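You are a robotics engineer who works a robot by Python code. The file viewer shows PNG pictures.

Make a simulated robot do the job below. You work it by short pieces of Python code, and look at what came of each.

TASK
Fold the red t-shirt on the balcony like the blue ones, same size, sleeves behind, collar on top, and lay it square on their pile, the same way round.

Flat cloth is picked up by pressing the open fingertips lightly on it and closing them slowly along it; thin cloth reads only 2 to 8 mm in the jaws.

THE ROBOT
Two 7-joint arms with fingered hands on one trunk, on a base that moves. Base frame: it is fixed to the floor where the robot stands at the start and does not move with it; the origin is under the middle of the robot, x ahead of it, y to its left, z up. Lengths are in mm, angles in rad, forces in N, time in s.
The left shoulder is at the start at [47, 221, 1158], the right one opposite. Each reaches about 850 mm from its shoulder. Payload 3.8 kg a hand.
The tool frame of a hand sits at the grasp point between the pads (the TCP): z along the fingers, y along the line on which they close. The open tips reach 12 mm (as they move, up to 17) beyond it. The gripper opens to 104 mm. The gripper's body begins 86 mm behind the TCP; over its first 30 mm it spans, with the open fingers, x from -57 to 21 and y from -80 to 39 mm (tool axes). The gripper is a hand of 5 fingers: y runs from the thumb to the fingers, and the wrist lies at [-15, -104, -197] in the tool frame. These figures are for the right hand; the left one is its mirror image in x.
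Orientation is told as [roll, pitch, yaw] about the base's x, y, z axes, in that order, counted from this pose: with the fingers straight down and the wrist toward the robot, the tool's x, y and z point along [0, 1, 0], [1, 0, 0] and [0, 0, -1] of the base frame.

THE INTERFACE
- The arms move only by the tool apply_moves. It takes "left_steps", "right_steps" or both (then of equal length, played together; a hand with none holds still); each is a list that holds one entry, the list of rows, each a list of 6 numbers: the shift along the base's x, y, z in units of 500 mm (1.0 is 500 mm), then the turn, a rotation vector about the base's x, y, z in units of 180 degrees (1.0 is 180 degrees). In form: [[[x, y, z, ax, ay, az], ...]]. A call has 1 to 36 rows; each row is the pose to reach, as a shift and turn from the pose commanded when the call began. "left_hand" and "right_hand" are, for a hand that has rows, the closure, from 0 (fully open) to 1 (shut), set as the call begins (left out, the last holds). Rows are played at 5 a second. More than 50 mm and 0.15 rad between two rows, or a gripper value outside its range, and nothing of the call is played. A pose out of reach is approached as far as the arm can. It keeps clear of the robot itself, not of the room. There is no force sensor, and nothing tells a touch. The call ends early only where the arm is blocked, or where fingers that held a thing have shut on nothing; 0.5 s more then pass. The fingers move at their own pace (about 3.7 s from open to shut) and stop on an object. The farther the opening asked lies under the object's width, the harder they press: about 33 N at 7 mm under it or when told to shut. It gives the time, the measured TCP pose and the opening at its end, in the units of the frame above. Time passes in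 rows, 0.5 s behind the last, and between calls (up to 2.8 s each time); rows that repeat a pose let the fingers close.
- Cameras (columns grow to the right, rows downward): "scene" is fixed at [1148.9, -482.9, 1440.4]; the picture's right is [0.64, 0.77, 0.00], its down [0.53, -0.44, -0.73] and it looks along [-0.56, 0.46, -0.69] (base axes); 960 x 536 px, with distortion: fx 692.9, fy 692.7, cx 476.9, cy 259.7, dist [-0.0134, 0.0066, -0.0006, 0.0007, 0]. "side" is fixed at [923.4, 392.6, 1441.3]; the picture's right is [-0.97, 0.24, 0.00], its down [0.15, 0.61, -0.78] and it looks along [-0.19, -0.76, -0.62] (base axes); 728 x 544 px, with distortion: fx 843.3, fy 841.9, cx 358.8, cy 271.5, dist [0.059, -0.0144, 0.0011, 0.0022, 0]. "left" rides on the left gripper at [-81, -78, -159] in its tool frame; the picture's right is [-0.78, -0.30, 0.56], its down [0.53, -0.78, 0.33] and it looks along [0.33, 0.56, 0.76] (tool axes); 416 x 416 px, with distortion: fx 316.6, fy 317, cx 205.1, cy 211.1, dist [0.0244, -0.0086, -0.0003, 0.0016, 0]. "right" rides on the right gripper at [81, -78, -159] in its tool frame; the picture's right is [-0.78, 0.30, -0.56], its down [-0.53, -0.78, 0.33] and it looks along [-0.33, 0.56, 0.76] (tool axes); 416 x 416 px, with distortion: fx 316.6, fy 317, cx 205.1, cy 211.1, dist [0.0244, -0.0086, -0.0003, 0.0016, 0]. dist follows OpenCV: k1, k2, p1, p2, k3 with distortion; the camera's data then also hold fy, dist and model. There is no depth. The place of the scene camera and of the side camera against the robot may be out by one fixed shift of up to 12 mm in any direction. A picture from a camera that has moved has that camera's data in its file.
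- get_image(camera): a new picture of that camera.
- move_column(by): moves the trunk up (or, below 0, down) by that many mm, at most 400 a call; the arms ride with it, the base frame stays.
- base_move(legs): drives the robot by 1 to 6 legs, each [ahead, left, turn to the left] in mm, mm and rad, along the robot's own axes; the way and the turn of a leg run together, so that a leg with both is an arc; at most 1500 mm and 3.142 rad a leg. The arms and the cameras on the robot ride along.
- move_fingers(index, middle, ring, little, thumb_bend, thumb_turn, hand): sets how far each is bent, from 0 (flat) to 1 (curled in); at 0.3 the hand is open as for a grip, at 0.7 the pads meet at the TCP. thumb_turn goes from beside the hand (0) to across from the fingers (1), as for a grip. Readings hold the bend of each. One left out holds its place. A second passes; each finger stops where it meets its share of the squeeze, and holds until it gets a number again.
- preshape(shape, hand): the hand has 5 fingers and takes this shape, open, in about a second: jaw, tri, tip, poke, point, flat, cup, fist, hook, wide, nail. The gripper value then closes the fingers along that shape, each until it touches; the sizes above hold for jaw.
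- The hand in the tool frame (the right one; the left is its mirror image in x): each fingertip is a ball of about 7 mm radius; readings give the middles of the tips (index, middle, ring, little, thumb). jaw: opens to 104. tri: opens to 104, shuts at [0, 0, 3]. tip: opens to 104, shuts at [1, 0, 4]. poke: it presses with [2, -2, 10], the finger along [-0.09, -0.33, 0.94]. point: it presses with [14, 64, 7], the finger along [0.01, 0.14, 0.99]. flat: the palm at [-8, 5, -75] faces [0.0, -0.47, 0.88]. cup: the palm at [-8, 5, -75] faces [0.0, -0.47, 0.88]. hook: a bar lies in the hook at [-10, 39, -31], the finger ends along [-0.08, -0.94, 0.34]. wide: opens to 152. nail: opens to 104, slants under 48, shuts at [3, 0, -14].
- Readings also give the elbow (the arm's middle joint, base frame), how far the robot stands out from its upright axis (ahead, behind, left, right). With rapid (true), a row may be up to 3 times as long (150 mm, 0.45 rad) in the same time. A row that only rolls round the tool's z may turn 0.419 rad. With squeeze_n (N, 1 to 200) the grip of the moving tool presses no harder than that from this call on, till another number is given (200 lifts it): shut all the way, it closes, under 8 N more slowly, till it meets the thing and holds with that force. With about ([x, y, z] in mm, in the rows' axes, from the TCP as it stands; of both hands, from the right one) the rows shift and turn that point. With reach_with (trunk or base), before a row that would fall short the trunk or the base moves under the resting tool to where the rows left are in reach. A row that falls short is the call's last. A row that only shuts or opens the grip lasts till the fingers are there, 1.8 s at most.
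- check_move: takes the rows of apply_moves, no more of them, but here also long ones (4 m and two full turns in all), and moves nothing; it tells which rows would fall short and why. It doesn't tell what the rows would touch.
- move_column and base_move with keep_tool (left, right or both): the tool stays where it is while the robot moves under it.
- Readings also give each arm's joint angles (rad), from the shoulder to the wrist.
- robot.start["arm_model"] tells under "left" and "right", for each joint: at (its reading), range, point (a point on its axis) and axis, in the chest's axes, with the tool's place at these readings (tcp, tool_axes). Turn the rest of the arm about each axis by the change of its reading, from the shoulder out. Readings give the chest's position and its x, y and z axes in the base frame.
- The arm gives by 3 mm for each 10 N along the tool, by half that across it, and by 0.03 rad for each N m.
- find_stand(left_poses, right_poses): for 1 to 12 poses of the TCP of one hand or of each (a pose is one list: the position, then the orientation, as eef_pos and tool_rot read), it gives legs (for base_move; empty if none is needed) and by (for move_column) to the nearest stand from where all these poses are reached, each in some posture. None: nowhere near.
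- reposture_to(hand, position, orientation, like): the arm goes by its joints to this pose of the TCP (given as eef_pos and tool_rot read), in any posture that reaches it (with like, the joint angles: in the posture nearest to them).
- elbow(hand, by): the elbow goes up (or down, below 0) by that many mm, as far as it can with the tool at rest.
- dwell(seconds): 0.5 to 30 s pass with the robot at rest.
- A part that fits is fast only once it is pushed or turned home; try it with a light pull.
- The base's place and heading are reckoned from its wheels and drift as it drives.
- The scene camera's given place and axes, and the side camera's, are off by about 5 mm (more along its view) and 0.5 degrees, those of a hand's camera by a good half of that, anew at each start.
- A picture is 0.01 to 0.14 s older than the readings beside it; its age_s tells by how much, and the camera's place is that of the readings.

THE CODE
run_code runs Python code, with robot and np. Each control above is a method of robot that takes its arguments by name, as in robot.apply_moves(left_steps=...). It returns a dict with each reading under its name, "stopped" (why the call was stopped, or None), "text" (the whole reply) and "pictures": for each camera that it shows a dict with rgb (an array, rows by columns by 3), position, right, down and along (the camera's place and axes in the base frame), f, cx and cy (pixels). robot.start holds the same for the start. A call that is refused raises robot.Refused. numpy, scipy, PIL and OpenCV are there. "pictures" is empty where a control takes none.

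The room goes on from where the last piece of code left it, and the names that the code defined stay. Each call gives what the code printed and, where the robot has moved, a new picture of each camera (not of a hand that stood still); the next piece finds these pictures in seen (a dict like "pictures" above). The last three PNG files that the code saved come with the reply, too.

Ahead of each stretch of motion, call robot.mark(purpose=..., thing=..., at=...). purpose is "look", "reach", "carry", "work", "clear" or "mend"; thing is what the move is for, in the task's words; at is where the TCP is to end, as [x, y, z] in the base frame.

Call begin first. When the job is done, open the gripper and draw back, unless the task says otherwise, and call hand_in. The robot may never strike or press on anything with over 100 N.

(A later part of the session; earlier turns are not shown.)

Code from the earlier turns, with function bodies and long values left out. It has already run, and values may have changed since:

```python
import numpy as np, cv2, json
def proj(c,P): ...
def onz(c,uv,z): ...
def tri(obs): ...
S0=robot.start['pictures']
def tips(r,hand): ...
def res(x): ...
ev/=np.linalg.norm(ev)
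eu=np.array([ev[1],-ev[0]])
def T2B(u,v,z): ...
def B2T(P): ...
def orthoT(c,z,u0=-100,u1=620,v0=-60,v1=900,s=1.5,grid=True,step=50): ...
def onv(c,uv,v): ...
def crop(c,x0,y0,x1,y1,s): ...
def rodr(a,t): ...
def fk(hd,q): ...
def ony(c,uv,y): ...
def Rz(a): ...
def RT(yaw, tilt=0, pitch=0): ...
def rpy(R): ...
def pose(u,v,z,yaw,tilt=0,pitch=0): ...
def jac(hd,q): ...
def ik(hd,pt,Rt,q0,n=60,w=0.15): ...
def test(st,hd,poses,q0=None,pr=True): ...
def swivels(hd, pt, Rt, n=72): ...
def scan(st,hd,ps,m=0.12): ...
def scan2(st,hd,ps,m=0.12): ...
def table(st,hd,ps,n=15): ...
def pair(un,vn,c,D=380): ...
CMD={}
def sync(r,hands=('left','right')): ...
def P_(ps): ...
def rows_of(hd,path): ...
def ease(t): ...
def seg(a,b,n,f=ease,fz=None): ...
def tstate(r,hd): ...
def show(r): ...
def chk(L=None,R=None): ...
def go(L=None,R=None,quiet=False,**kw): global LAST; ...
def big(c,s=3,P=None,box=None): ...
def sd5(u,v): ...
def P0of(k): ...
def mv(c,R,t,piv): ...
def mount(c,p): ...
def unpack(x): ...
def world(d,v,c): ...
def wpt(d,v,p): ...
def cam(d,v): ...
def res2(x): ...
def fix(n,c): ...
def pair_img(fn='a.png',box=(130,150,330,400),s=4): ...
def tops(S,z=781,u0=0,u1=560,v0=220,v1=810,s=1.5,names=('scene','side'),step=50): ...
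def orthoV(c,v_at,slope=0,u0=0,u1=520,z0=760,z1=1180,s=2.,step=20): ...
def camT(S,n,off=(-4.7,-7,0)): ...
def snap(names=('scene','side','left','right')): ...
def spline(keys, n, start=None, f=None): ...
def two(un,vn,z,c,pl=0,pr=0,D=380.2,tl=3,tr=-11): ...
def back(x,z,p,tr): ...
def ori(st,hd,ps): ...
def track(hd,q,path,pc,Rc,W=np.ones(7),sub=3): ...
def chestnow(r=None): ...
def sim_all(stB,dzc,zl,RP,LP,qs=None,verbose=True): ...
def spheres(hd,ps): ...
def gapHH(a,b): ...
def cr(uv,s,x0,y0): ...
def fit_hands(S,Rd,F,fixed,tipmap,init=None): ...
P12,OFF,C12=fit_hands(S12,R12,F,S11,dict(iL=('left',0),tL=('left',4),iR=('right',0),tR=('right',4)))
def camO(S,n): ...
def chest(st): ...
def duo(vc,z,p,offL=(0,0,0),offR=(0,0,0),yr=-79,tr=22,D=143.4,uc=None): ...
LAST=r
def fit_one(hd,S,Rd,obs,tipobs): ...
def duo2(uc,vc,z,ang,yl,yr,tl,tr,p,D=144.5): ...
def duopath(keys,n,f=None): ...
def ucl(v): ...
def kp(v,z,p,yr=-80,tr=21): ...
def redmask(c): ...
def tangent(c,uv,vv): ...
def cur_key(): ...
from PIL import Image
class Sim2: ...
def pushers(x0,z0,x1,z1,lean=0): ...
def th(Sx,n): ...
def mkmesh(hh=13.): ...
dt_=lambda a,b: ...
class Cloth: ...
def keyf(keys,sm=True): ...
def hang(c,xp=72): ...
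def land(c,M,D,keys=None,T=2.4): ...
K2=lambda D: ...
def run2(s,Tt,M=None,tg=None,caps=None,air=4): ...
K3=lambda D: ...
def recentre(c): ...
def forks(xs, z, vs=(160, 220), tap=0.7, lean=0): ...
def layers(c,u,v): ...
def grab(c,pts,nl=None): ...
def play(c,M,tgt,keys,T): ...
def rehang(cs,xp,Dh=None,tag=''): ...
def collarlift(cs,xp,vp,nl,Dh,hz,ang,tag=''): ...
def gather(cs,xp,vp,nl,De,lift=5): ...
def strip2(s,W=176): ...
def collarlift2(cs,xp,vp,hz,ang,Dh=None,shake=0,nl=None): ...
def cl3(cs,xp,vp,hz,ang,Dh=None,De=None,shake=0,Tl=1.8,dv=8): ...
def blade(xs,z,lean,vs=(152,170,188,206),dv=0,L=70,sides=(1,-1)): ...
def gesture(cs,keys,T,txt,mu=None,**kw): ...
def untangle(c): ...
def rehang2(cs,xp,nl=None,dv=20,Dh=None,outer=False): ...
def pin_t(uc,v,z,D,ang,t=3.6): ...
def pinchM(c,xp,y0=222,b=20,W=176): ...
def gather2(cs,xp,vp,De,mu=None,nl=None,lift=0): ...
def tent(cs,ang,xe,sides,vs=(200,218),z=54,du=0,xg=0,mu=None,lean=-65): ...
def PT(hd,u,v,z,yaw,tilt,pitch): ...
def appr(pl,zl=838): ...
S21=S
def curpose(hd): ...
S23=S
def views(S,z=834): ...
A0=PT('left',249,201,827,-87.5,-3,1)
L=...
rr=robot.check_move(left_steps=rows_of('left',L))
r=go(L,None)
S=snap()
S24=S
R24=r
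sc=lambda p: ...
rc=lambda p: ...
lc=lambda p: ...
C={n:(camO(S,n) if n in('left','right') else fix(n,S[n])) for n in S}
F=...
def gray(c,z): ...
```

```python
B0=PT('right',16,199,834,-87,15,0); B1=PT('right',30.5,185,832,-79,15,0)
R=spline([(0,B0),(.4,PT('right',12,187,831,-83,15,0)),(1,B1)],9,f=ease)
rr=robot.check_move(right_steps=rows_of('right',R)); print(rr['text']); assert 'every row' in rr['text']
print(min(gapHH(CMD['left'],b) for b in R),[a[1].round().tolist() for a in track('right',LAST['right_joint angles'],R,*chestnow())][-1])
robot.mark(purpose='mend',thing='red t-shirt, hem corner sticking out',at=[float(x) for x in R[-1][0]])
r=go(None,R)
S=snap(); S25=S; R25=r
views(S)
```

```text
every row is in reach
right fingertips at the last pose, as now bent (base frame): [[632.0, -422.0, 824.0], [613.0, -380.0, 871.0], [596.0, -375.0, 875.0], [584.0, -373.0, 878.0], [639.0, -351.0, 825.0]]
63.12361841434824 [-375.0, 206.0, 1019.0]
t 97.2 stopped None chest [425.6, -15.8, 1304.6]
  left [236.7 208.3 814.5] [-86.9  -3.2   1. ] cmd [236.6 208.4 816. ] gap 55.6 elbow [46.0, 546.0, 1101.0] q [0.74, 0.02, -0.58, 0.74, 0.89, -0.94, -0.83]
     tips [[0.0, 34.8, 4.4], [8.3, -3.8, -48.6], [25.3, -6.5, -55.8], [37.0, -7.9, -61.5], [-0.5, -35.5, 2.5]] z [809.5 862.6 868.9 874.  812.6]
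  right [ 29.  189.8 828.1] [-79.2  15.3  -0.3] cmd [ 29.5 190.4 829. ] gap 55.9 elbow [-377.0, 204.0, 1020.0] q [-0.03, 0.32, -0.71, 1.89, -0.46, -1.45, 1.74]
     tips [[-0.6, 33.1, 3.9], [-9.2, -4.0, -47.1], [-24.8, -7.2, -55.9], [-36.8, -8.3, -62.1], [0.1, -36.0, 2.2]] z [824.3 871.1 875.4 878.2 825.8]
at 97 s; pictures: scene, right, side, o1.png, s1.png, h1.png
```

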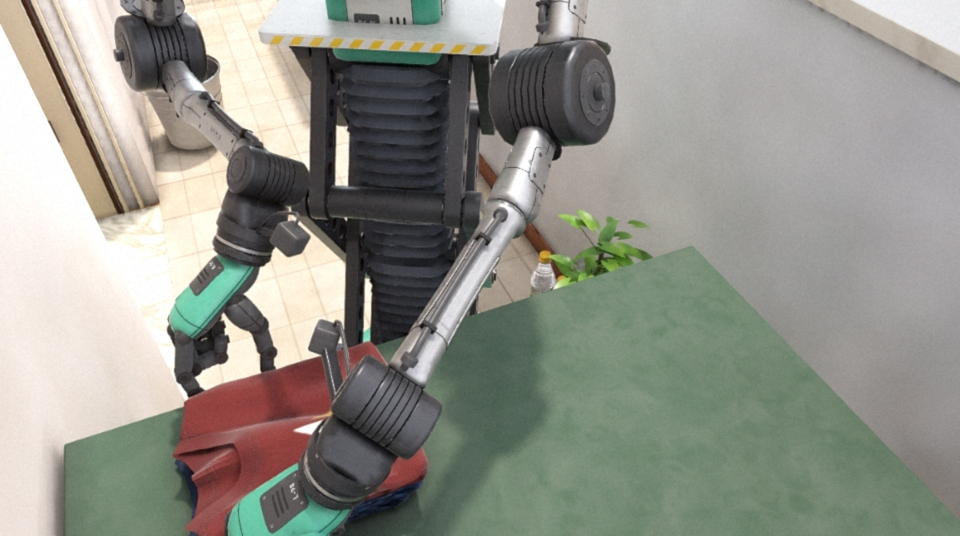

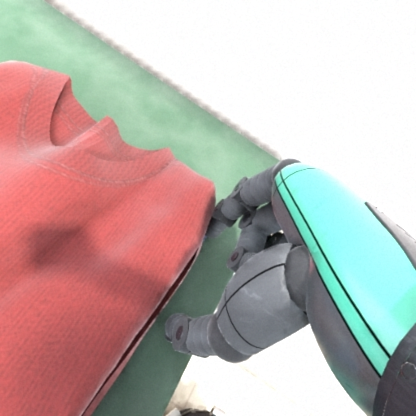

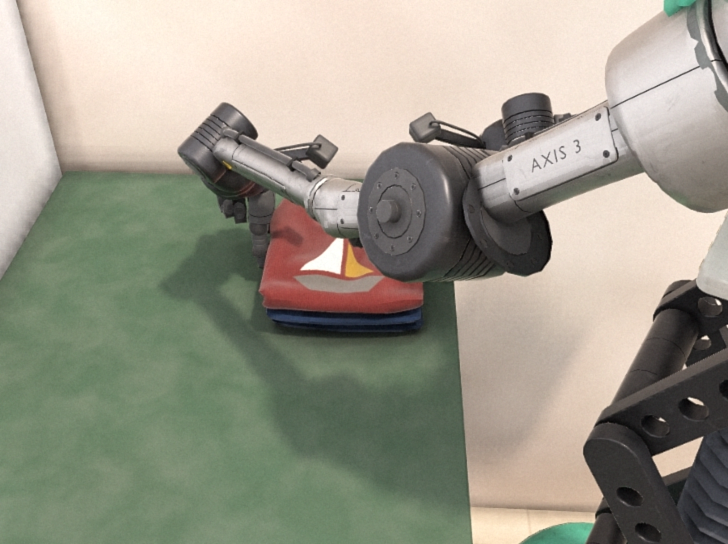

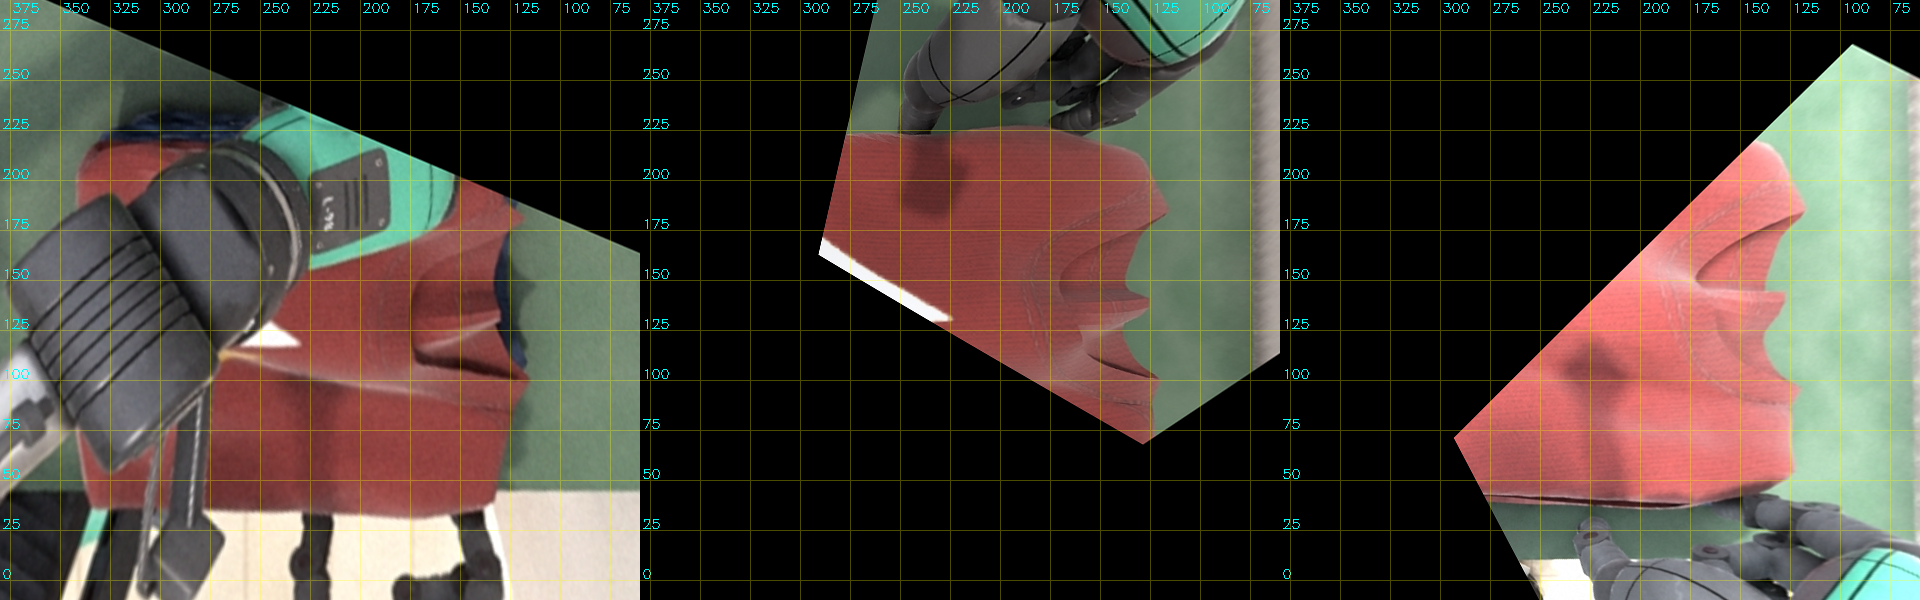

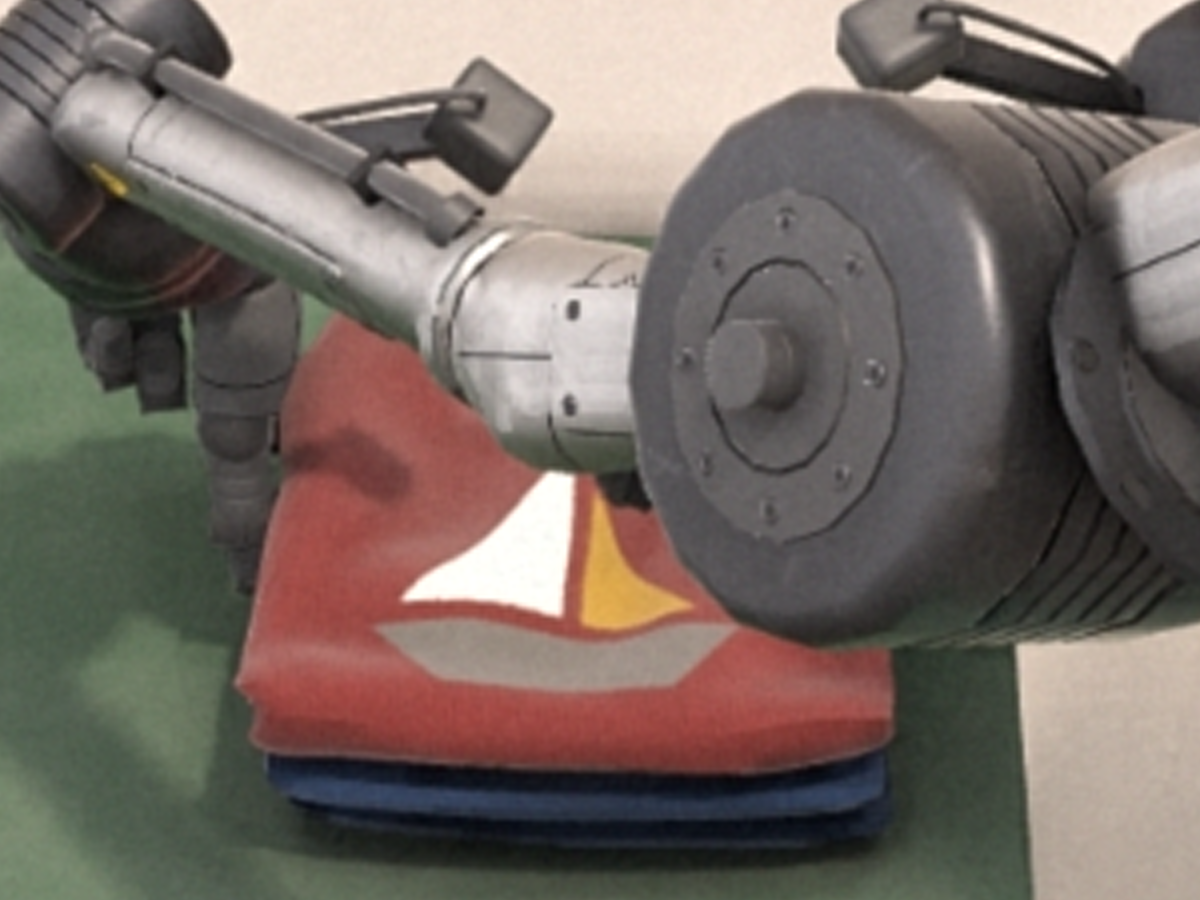

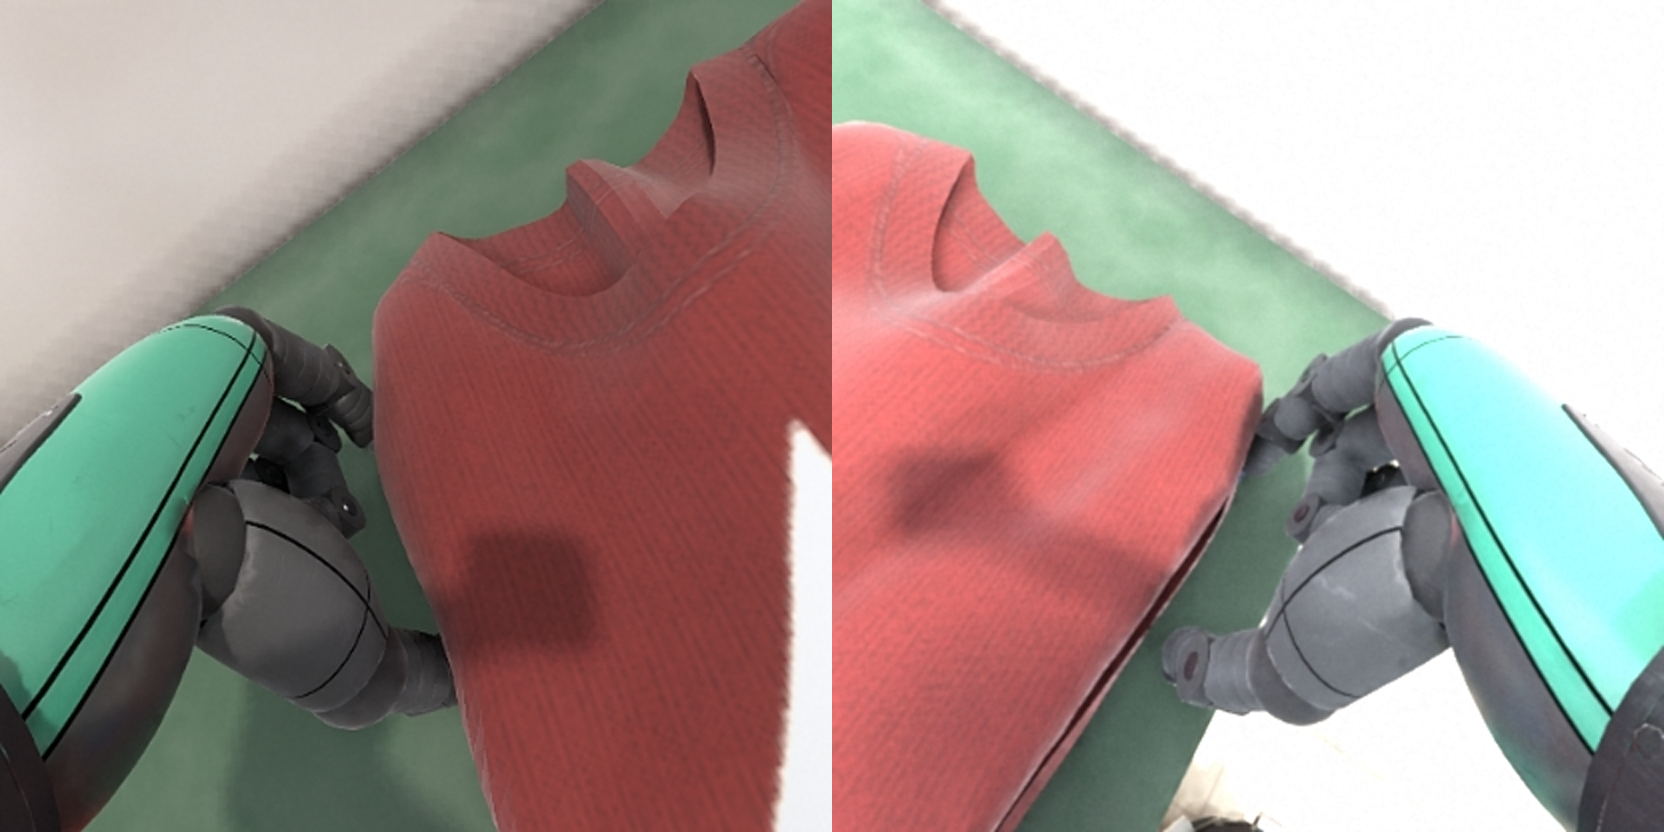

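```python
A1=PT('left',228.5,201,815,-86.5,-3,1)
L=spline([(0,A1),(.4,PT('left',249,202,817,-86.5,-3,0)),(.6,PT('left',257,207,835,-86,-3,-1)),(1,PT('left',258,235,915,-84,-4,-3))],13,f=ease)
R=spline([(0,B1),(.4,PT('right',11,186,832,-81,15,0)),(.6,PT('right',3,193,848,-82,15,-1)),(1,PT('right',-3,228,915,-82,15,-3))],13,f=ease)
rr=robot.check_move(left_steps=rows_of('left',L),right_steps=rows_of('right',R)); print(rr['text']); assert 'every row' in rr['text']
o=track('right',LAST['right_joint angles'],R,*chestnow()); print([a[1].round().tolist() for a in o[::3]],np.min([a[2] for a in o],0).round(2)); assert min(a[1][1] for a in o)>100
robot.mark(purpose='clear',thing='red t-shirt',at=[float(x) for x in L[-1][0]])
r=go(L,R)
S=snap(); S26=S; R26=r
views(S)
```

```text
every row is in reach
left fingertips at the last pose, as now bent (base frame): [[868.0, -440.0, 912.0], [888.0, -401.0, 961.0], [905.0, -401.0, 967.0], [917.0, -402.0, 973.0], [882.0, -370.0, 909.0]]
right fingertips at the last pose, as now bent (base frame): [[609.0, -370.0, 910.0], [595.0, -326.0, 953.0], [578.0, -320.0, 958.0], [566.0, -317.0, 960.0], [621.0, -301.0, 906.0]]
[[-376.0, 204.0, 1020.0], [-384.0, 204.0, 1021.0], [-394.0, 208.0, 1021.0], [-392.0, 217.0, 1019.0], [-383.0, 225.0, 1016.0]] [1.1 0.7 1.8 0.3 2.2 0.2 1.2]
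t 100.5 stopped None chest [425.9, -15.7, 1305.3]
  left [265.6 241.9 914. ] [-84.   -3.9  -2.9] cmd [266.1 242.4 916. ] gap 56.7 elbow [65.0, 607.0, 1095.0] q [0.69, 0.23, -0.55, 1.17, 0.94, -1.13, -0.62]
     tips [[0.5, 36.0, 4.4], [8.0, -3.3, -48.6], [25.2, -7.2, -54.8], [36.5, -8.6, -62.1], [-0.5, -35.5, 2.5]] z [911.4 961.7 966.5 973.  909.8]
  right [ -4.4 233.2 911.1] [-82.3  15.3  -3. ] cmd [ -4.  233.4 912. ] gap 57.5 elbow [-385.0, 226.0, 1017.0] q [-0.09, 0.27, -0.81, 2.16, -0.64, -1.76, 1.7]
     tips [[0.6, 34.5, 3.8], [-9.2, -4.0, -47.1], [-24.8, -7.2, -55.9], [-36.8, -8.3, -62.1], [0.1, -36.0, 2.2]] z [909.4 953.8 958.  960.8 907.2]
at 101 s; pictures: scene, right, left, side, o1.png, s1.png, h1.png
```

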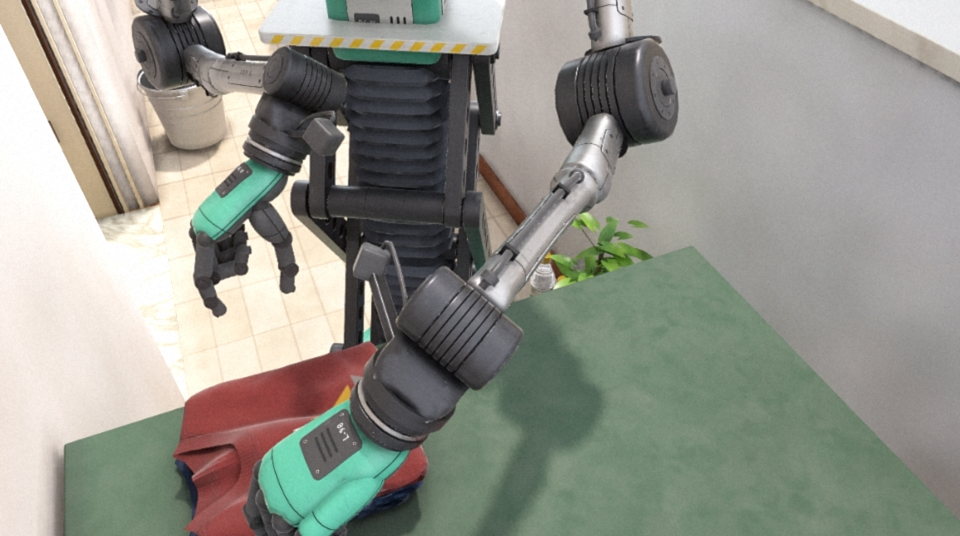

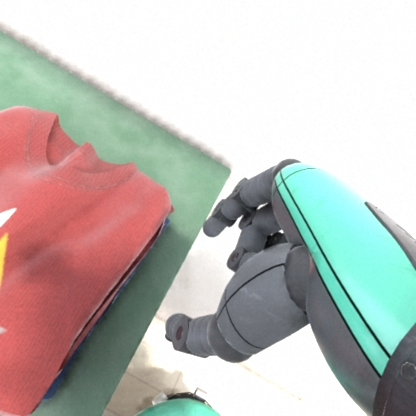

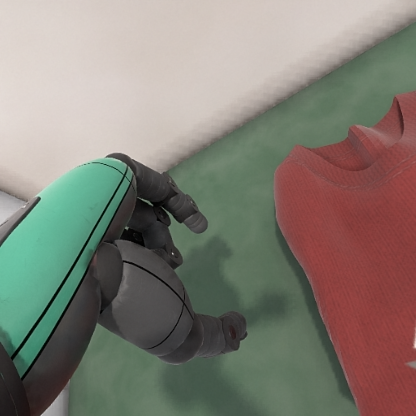

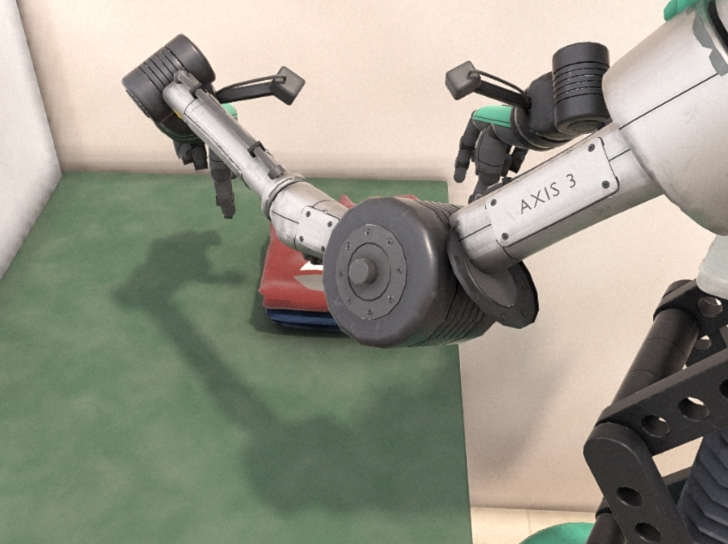

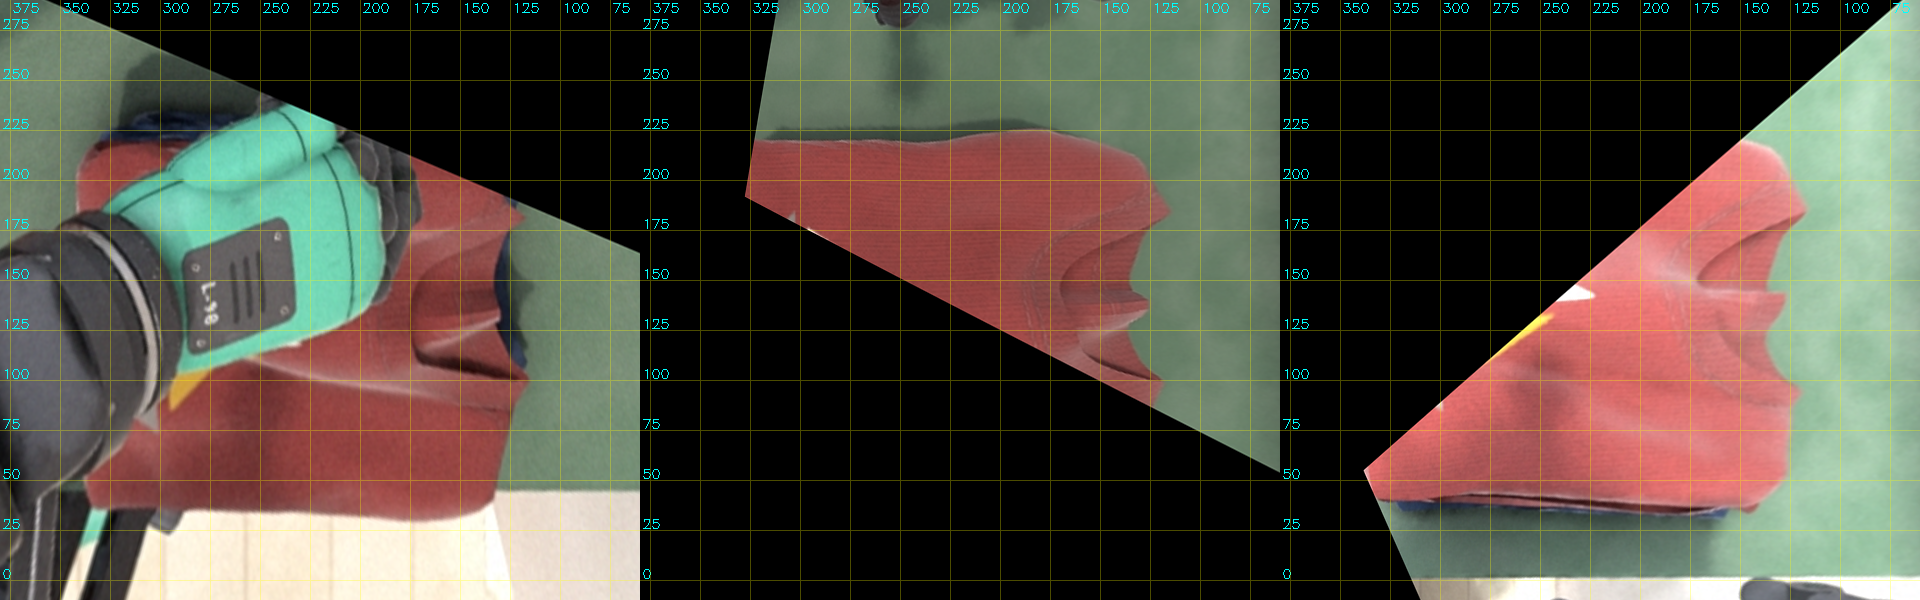

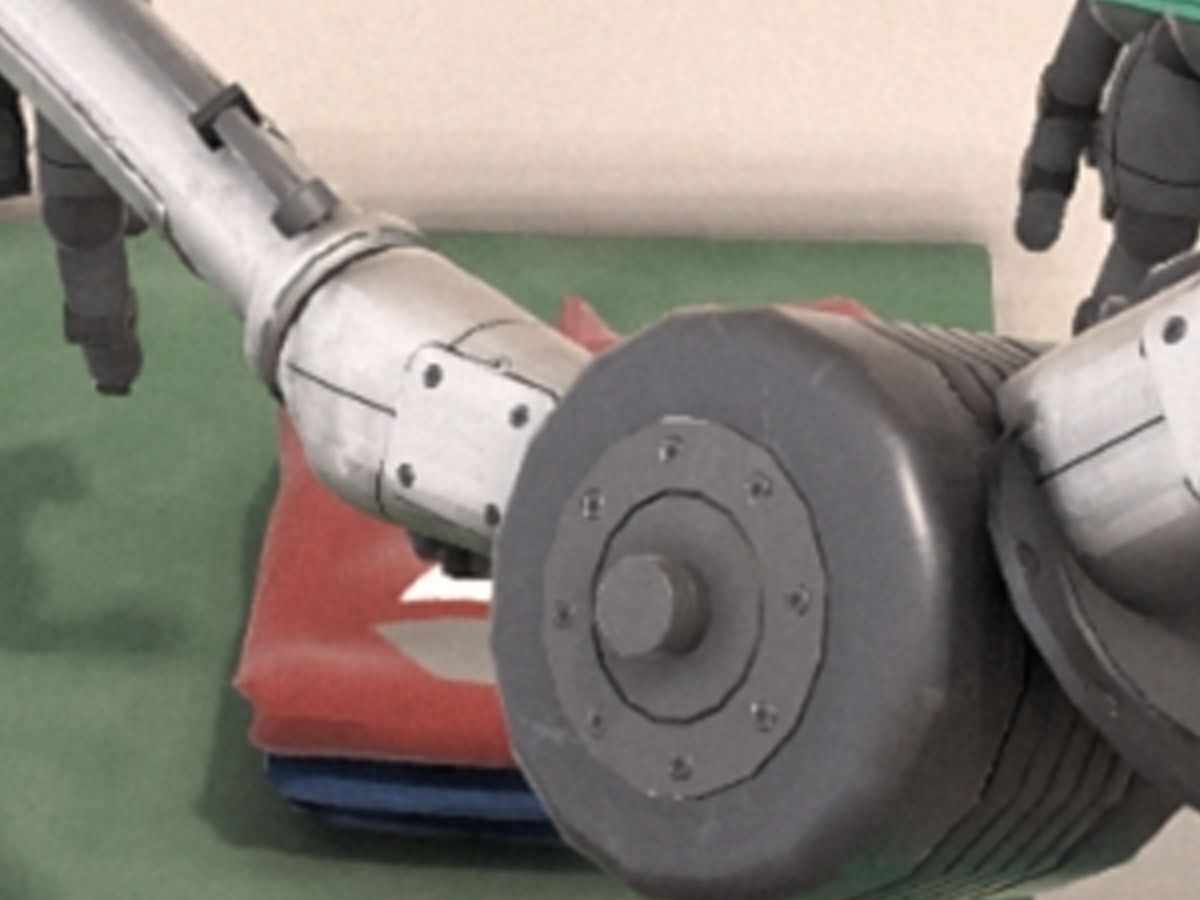

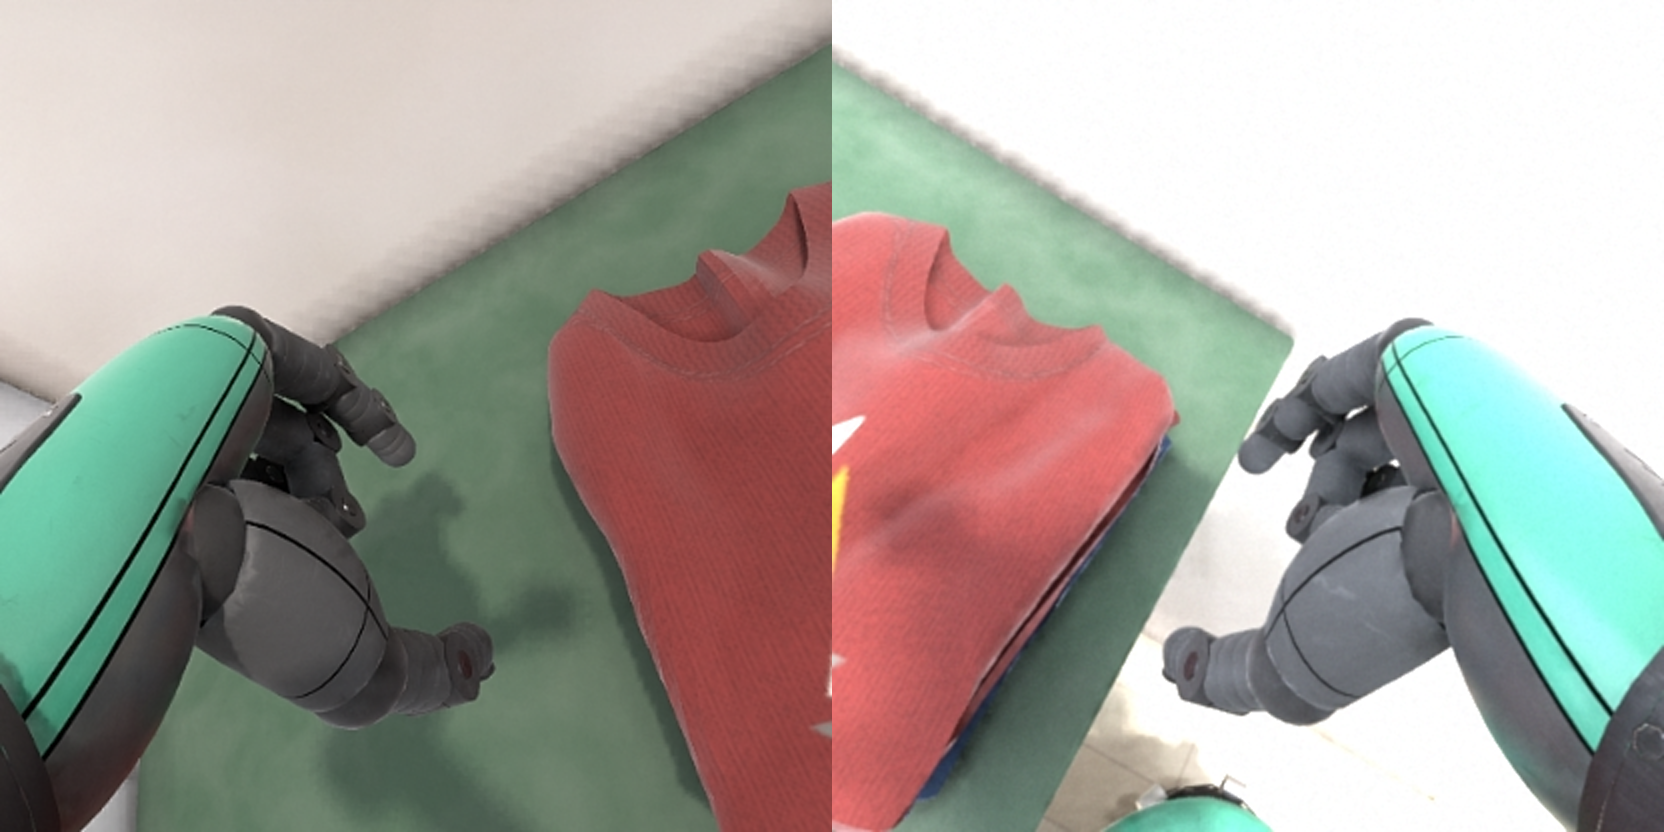

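```python
CC=[camO(S26,'right'),camO(S26,'left'),camO(S25,'right'),camO(S25,'left'),camO(S24,'right'),fix('scene',S26['scene']),fix('scene',S25['scene']),fix('side',S25['side'])]
def og(c,z):
    im=orthoT(c,z,25,235,105,345,s=2,grid=False).astype(np.float32); red=(im[...,0]>im[...,1]*1.02)|(im.min(2)>200); g=np.log(im.sum(2)+20)
    return cv2.GaussianBlur(g,(0,0),1.5)-cv2.GaussianBlur(g,(0,0),7),cv2.erode((red&(im.sum(2)>120)).astype(np.uint8),np.ones((5,5)))
def ncc(a,b,sg=9):
    G=lambda x:cv2.GaussianBlur(x,(0,0),sg); m=(a[1]*b[1]).astype(np.float32); return G(a[0]*b[0]*m)/np.sqrt(G(a[0]**2*m)*G(b[0]**2*m)+1e-10)*(G(m)>.6)
zs=np.arange(820,876,2.); vol=[]
for z in zs:
    g=[og(c,z) for c in CC]; vol.append(ncc(g[0],g[2])+ncc(g[0],g[4])+ncc(g[1],g[3])+ncc(g[2],g[3])+ncc(g[0],g[1])+.5*ncc(g[0],g[6])+.5*ncc(g[3],g[6]))
vol=np.array(vol); Hm=zs[vol.argmax(0)]; cf=vol.max(0)
print('   v:',list(range(300,120,-20)))
for u in range(210,40,-12): print(u,[int(Hm[(235-u)*2,(345-v)*2]) if cf[(235-u)*2,(345-v)*2]>.7 else 0 for v in range(300,120,-20)])
Image.fromarray(np.hstack([big(S25['side'],8,box=(285,225,395,305)),cv2.resize(big(S26['right'],8,box=(0,195,60,275)),(480,640)),big(S25['scene'],8,box=(270,380,340,460))])).save('/tmp/s1.png')
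```

```text
v: [300, 280, 260, 240, 220, 200, 180, 160, 140]
210 [0, 0, 0, 846, 0, 0, 0, 0, 838]
198 [0, 0, 0, 0, 0, 0, 0, 824, 844]
186 [0, 0, 0, 0, 0, 0, 0, 848, 842]
174 [0, 0, 0, 0, 0, 840, 846, 840, 840]
162 [0, 0, 0, 0, 0, 0, 820, 838, 838]
150 [0, 0, 0, 0, 0, 850, 840, 838, 834]
138 [0, 0, 0, 0, 0, 854, 842, 852, 836]
126 [0, 0, 0, 0, 0, 856, 850, 854, 834]
114 [0, 0, 0, 0, 0, 852, 850, 840, 834]
102 [0, 0, 0, 828, 842, 842, 840, 840, 834]
90 [0, 0, 0, 850, 870, 864, 840, 820, 838]
78 [0, 0, 0, 0, 846, 826, 864, 850, 838]
66 [0, 0, 0, 0, 874, 848, 830, 820, 846]
54 [0, 0, 834, 832, 842, 832, 850, 828, 842]
42 [0, 0, 0, 0, 834, 832, 844, 830, 0]
at 101 s; pictures: s1.png
```

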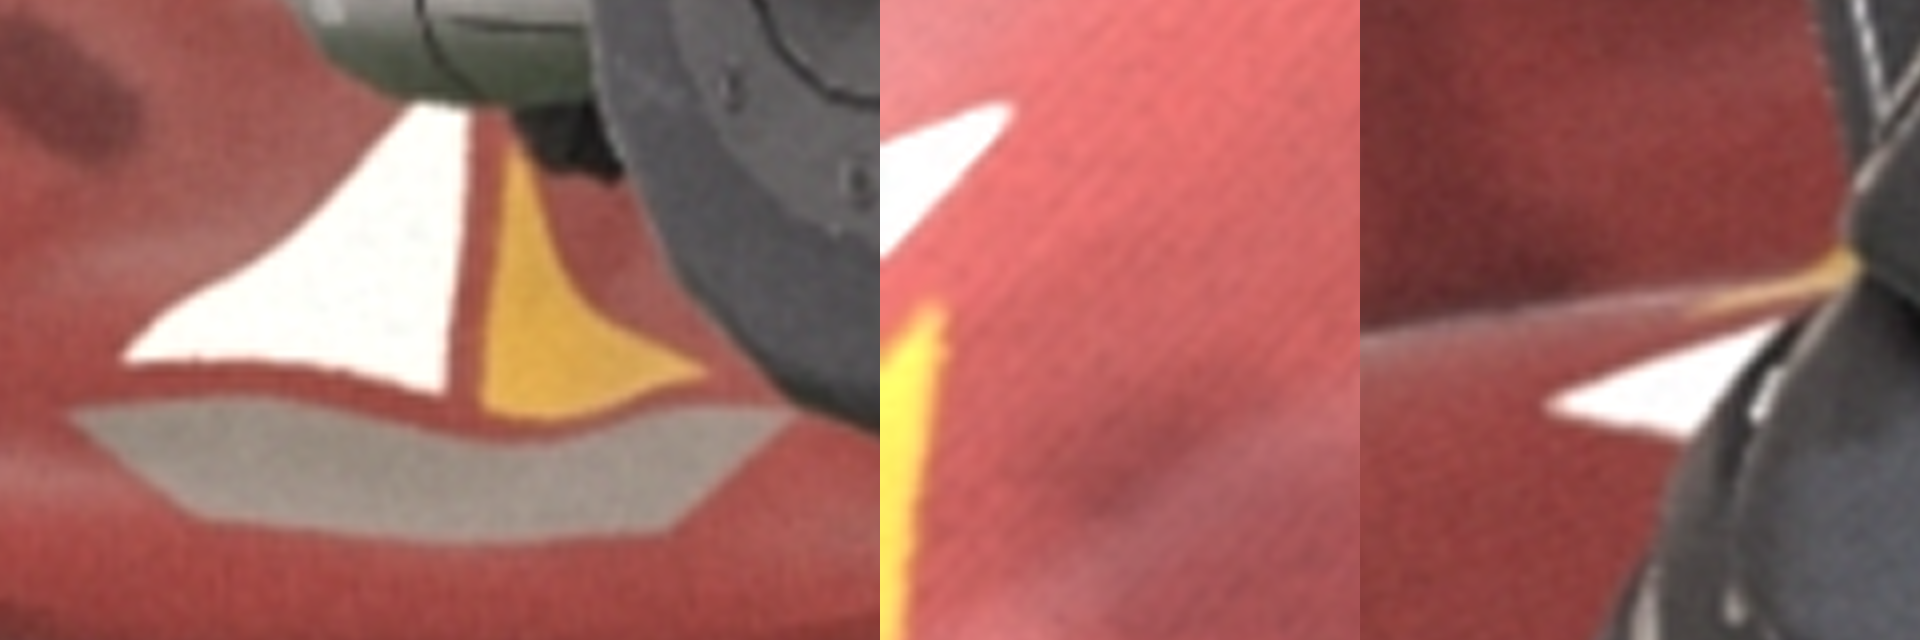

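```python
A2=PT('left',258,235,915,-84,-4,-3); B2=PT('right',-3,228,915,-82,15,-3)
L=spline([(0,A2),(.5,PT('left',268,420,950,-60,-4,-5)),(1,PT('left',235,620,965,-25,0,-5))],17,f=ease)
best=None
for tgt in [(-5,330,985,-65,15,-10),(10,400,965,-55,12,-10),(30,430,960,-50,10,-10),(-30,260,975,-65,15,-12)]:
    R=spline([(0,B2),(1,PT('right',*tgt))],17,f=ease); o=track('right',LAST['right_joint angles'],R,*chestnow())
    print(tgt,'elbow v min',min(a[1][1] for a in o).round(),np.min([a[2] for a in o],0).round(2),round(max(a[3] for a in o),1),round(min(gapHH(a,b) for a,b in zip(L,R))),robot.check_move(left_steps=rows_of('left',L),right_steps=rows_of('right',R))['text'].split('\n')[0])
o=track('left',LAST['left_joint angles'],L,*chestnow()); print([a[1].round().tolist() for a in o[::4]],np.min([a[2] for a in o],0).round(2))
```

```text
(-5, 330, 985, -65, 15, -10) elbow v min 227.0 [1.1 0.6 1.4 0.3 2.  0.1 1.3] 0.0 117 every row is in reach
(10, 400, 965, -55, 12, -10) elbow v min 227.0 [1.1 0.5 1.3 0.3 2.  0.2 1.3] 0.0 102 right hand would fall short: row 13, 14, 15, 16, 17 (row 13: the arm would meet the robot's body; short by 5.0 mm and 0.017 rad; the last pose is in reach with the trunk moved by 50.0 mm; with reach_with the robot looks for a place from which the rows are in reach)
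(30, 430, 960, -50, 10, -10) elbow v min 227.0 [1.1 0.4 1.3 0.3 2.  0.2 1.3] 0.0 78 right hand would fall short: row 14, 15, 16, 17 (row 14: the arm would meet the robot's body; short by 8.0 mm and 0.017 rad; the last pose is in reach with the trunk moved by 50.0 mm; with reach_with the robot looks for a place from which the rows are in reach)
(-30, 260, 975, -65, 15, -12) elbow v min 200.0 [1.1 0.7 1.6 0.1 2.1 0.2 1.3] 0.0 118 every row is in reach
[[65.0, 610.0, 1095.0], [50.0, 680.0, 1077.0], [1.0, 786.0, 1077.0], [-86.0, 854.0, 1091.0], [-136.0, 861.0, 1092.0]] [0.6 0.6 2.  0.2 1.9 0.8 2.4]
at 101 s; pictures: scene, side
```

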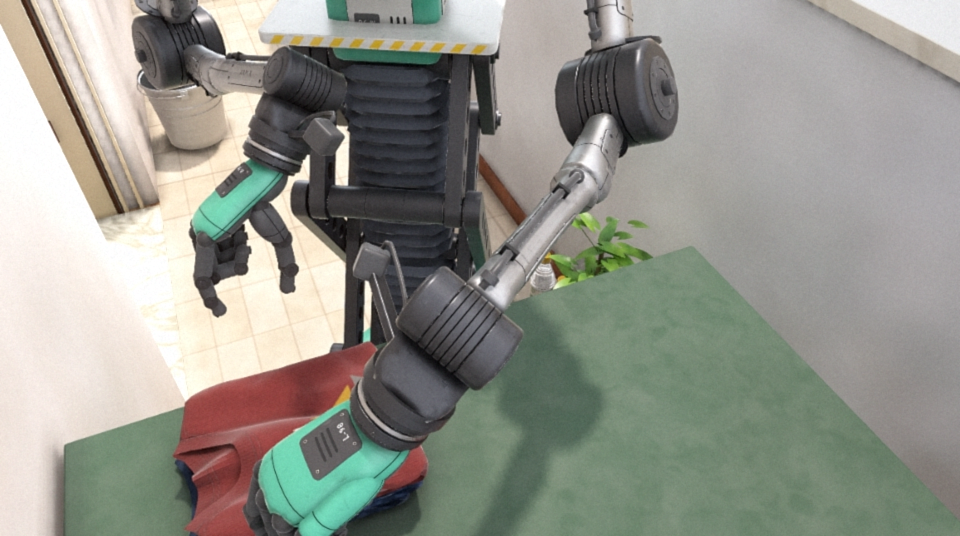

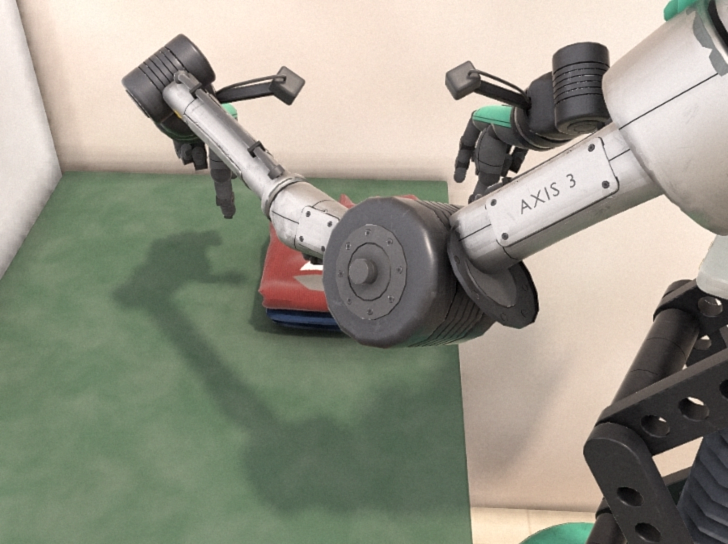

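```python
cs_=fix('scene',S26['scene'])
for p in [(482,180),(520,228)]: print(B2T(onz(cs_,p,0)).round())
for tg in [(235,620,965,-25,0,-5),(290,560,975,-40,0,-5),(320,520,1000,-50,0,-5),(330,480,985,-55,0,-5)]:
    L=spline([(0,A2),(1,PT('left',*tg))],15,f=ease); o=track('left',LAST['left_joint angles'],L,*chestnow())
    w=L[-1][0]+L[-1][1]@np.array([15,-104,-197]); e=T2B(*o[-1][1])
    print(tg,o[-1][1].round(),proj(fix('side',S26['side']),np.array([e,(e+w)/2,w,L[-1][0]])).round().tolist(),np.min([a[2] for a in o],0).round(2))
```

```text
[-1218.  1016.     0.]
[-937. 1026.    0.]
(235, 620, 965, -25, 0, -5) [-134.  866. 1097.] [[947.0, 728.0], [552.0, 471.0], [270.0, 289.0], [154.0, 426.0]] [0.6 0.6 2.  0.2 1.9 0.9 2.4]
(290, 560, 975, -40, 0, -5) [ -45.  848. 1098.] [[689.0, 659.0], [371.0, 410.0], [139.0, 229.0], [100.0, 355.0]] [1.  0.6 2.  0.5 1.9 0.9 2.4]
(320, 520, 1000, -50, 0, -5) [   6.  820. 1104.] [[550.0, 580.0], [274.0, 343.0], [60.0, 161.0], [70.0, 295.0]] [1.2 0.6 2.  0.6 1.9 0.8 2.4]
(330, 480, 985, -55, 0, -5) [  27.  790. 1097.] [[495.0, 526.0], [246.0, 315.0], [52.0, 151.0], [77.0, 277.0]] [1.4 0.6 2.  0.8 1.9 0.8 2.4]
at 101 s; pictures: none, as the robot has not moved
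```

```python
L=spline([(0,A2),(1,PT('left',320,560,950,-42,0,-5))],15,f=ease); R=spline([(0,B2),(1,PT('right',-8,320,985,-66,15,-12))],15,f=ease)
t_=robot.check_move(left_steps=rows_of('left',L),right_steps=rows_of('right',R))['text']; assert 'every row' in t_,t_
o=track('left',LAST['left_joint angles'],L,*chestnow()); assert max(a[1][1] for a in o)<880
robot.mark(purpose='clear',thing='red t-shirt on the pile',at=[float(x) for x in L[-1][0]])
r=go(L,R,left_hand=0.0,right_hand=0.0)
S=snap(); S27=S; R27=r
Image.fromarray(np.hstack([big(S['side'],4,box=(230,165,460,350)),cv2.resize(big(S0['side'],4,box=(230,165,460,350)),(920,740))])).save('/tmp/s1.png')
Image.fromarray(np.hstack([orthoT(fix('scene',S['scene']),838,-10,290,60,380,s=2,step=25),orthoT(fix('side',S['side']),836,-10,290,60,380,s=2,step=25),orthoT(fix('side',S0['side']),810,-10,290,60,380,s=2,step=25)])).save('/tmp/o1.png')
Image.fromarray(np.vstack([S['scene']['rgb'],S0['scene']['rgb']])).save('/tmp/s2.png')
```

```text
t 104.5 stopped None chest [425.8, -15.6, 1305.3]
  left [328.3 566.8 949.5] [-42.1  -0.1  -4.9] cmd [328.1 567.4 951. ] gap 102.1 elbow [-25.0, 838.0, 1100.0] q [-0.08, 0.79, 0.1, 1.86, 0.89, -1.02, -0.1]
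     tips [[0.3, 59.3, 1.5], [8.0, -3.3, -48.6], [25.2, -7.2, -54.8], [36.5, -8.6, -62.1], [-0.2, -59.9, 1.8]] z [ 953.   997.6 1003.4 1010.6  942.6]
  right [ -9.  326.  980.9] [-66.1  15.3 -12. ] cmd [ -9.  325.4 982. ] gap 98.6 elbow [-369.0, 259.0, 1012.0] q [-0.07, 0.16, -1.11, 2.25, -0.94, -1.86, 1.5]
     tips [[0.5, 59.2, 2.3], [-9.2, -4.0, -47.1], [-24.8, -7.2, -55.9], [-36.8, -8.3, -62.1], [0.2, -60.2, 1.1]] z [ 990.7 1022.1 1025.6 1028.1  967.8]
at 105 s; pictures: scene, right, left, side, s1.png, o1.png, s2.png
```

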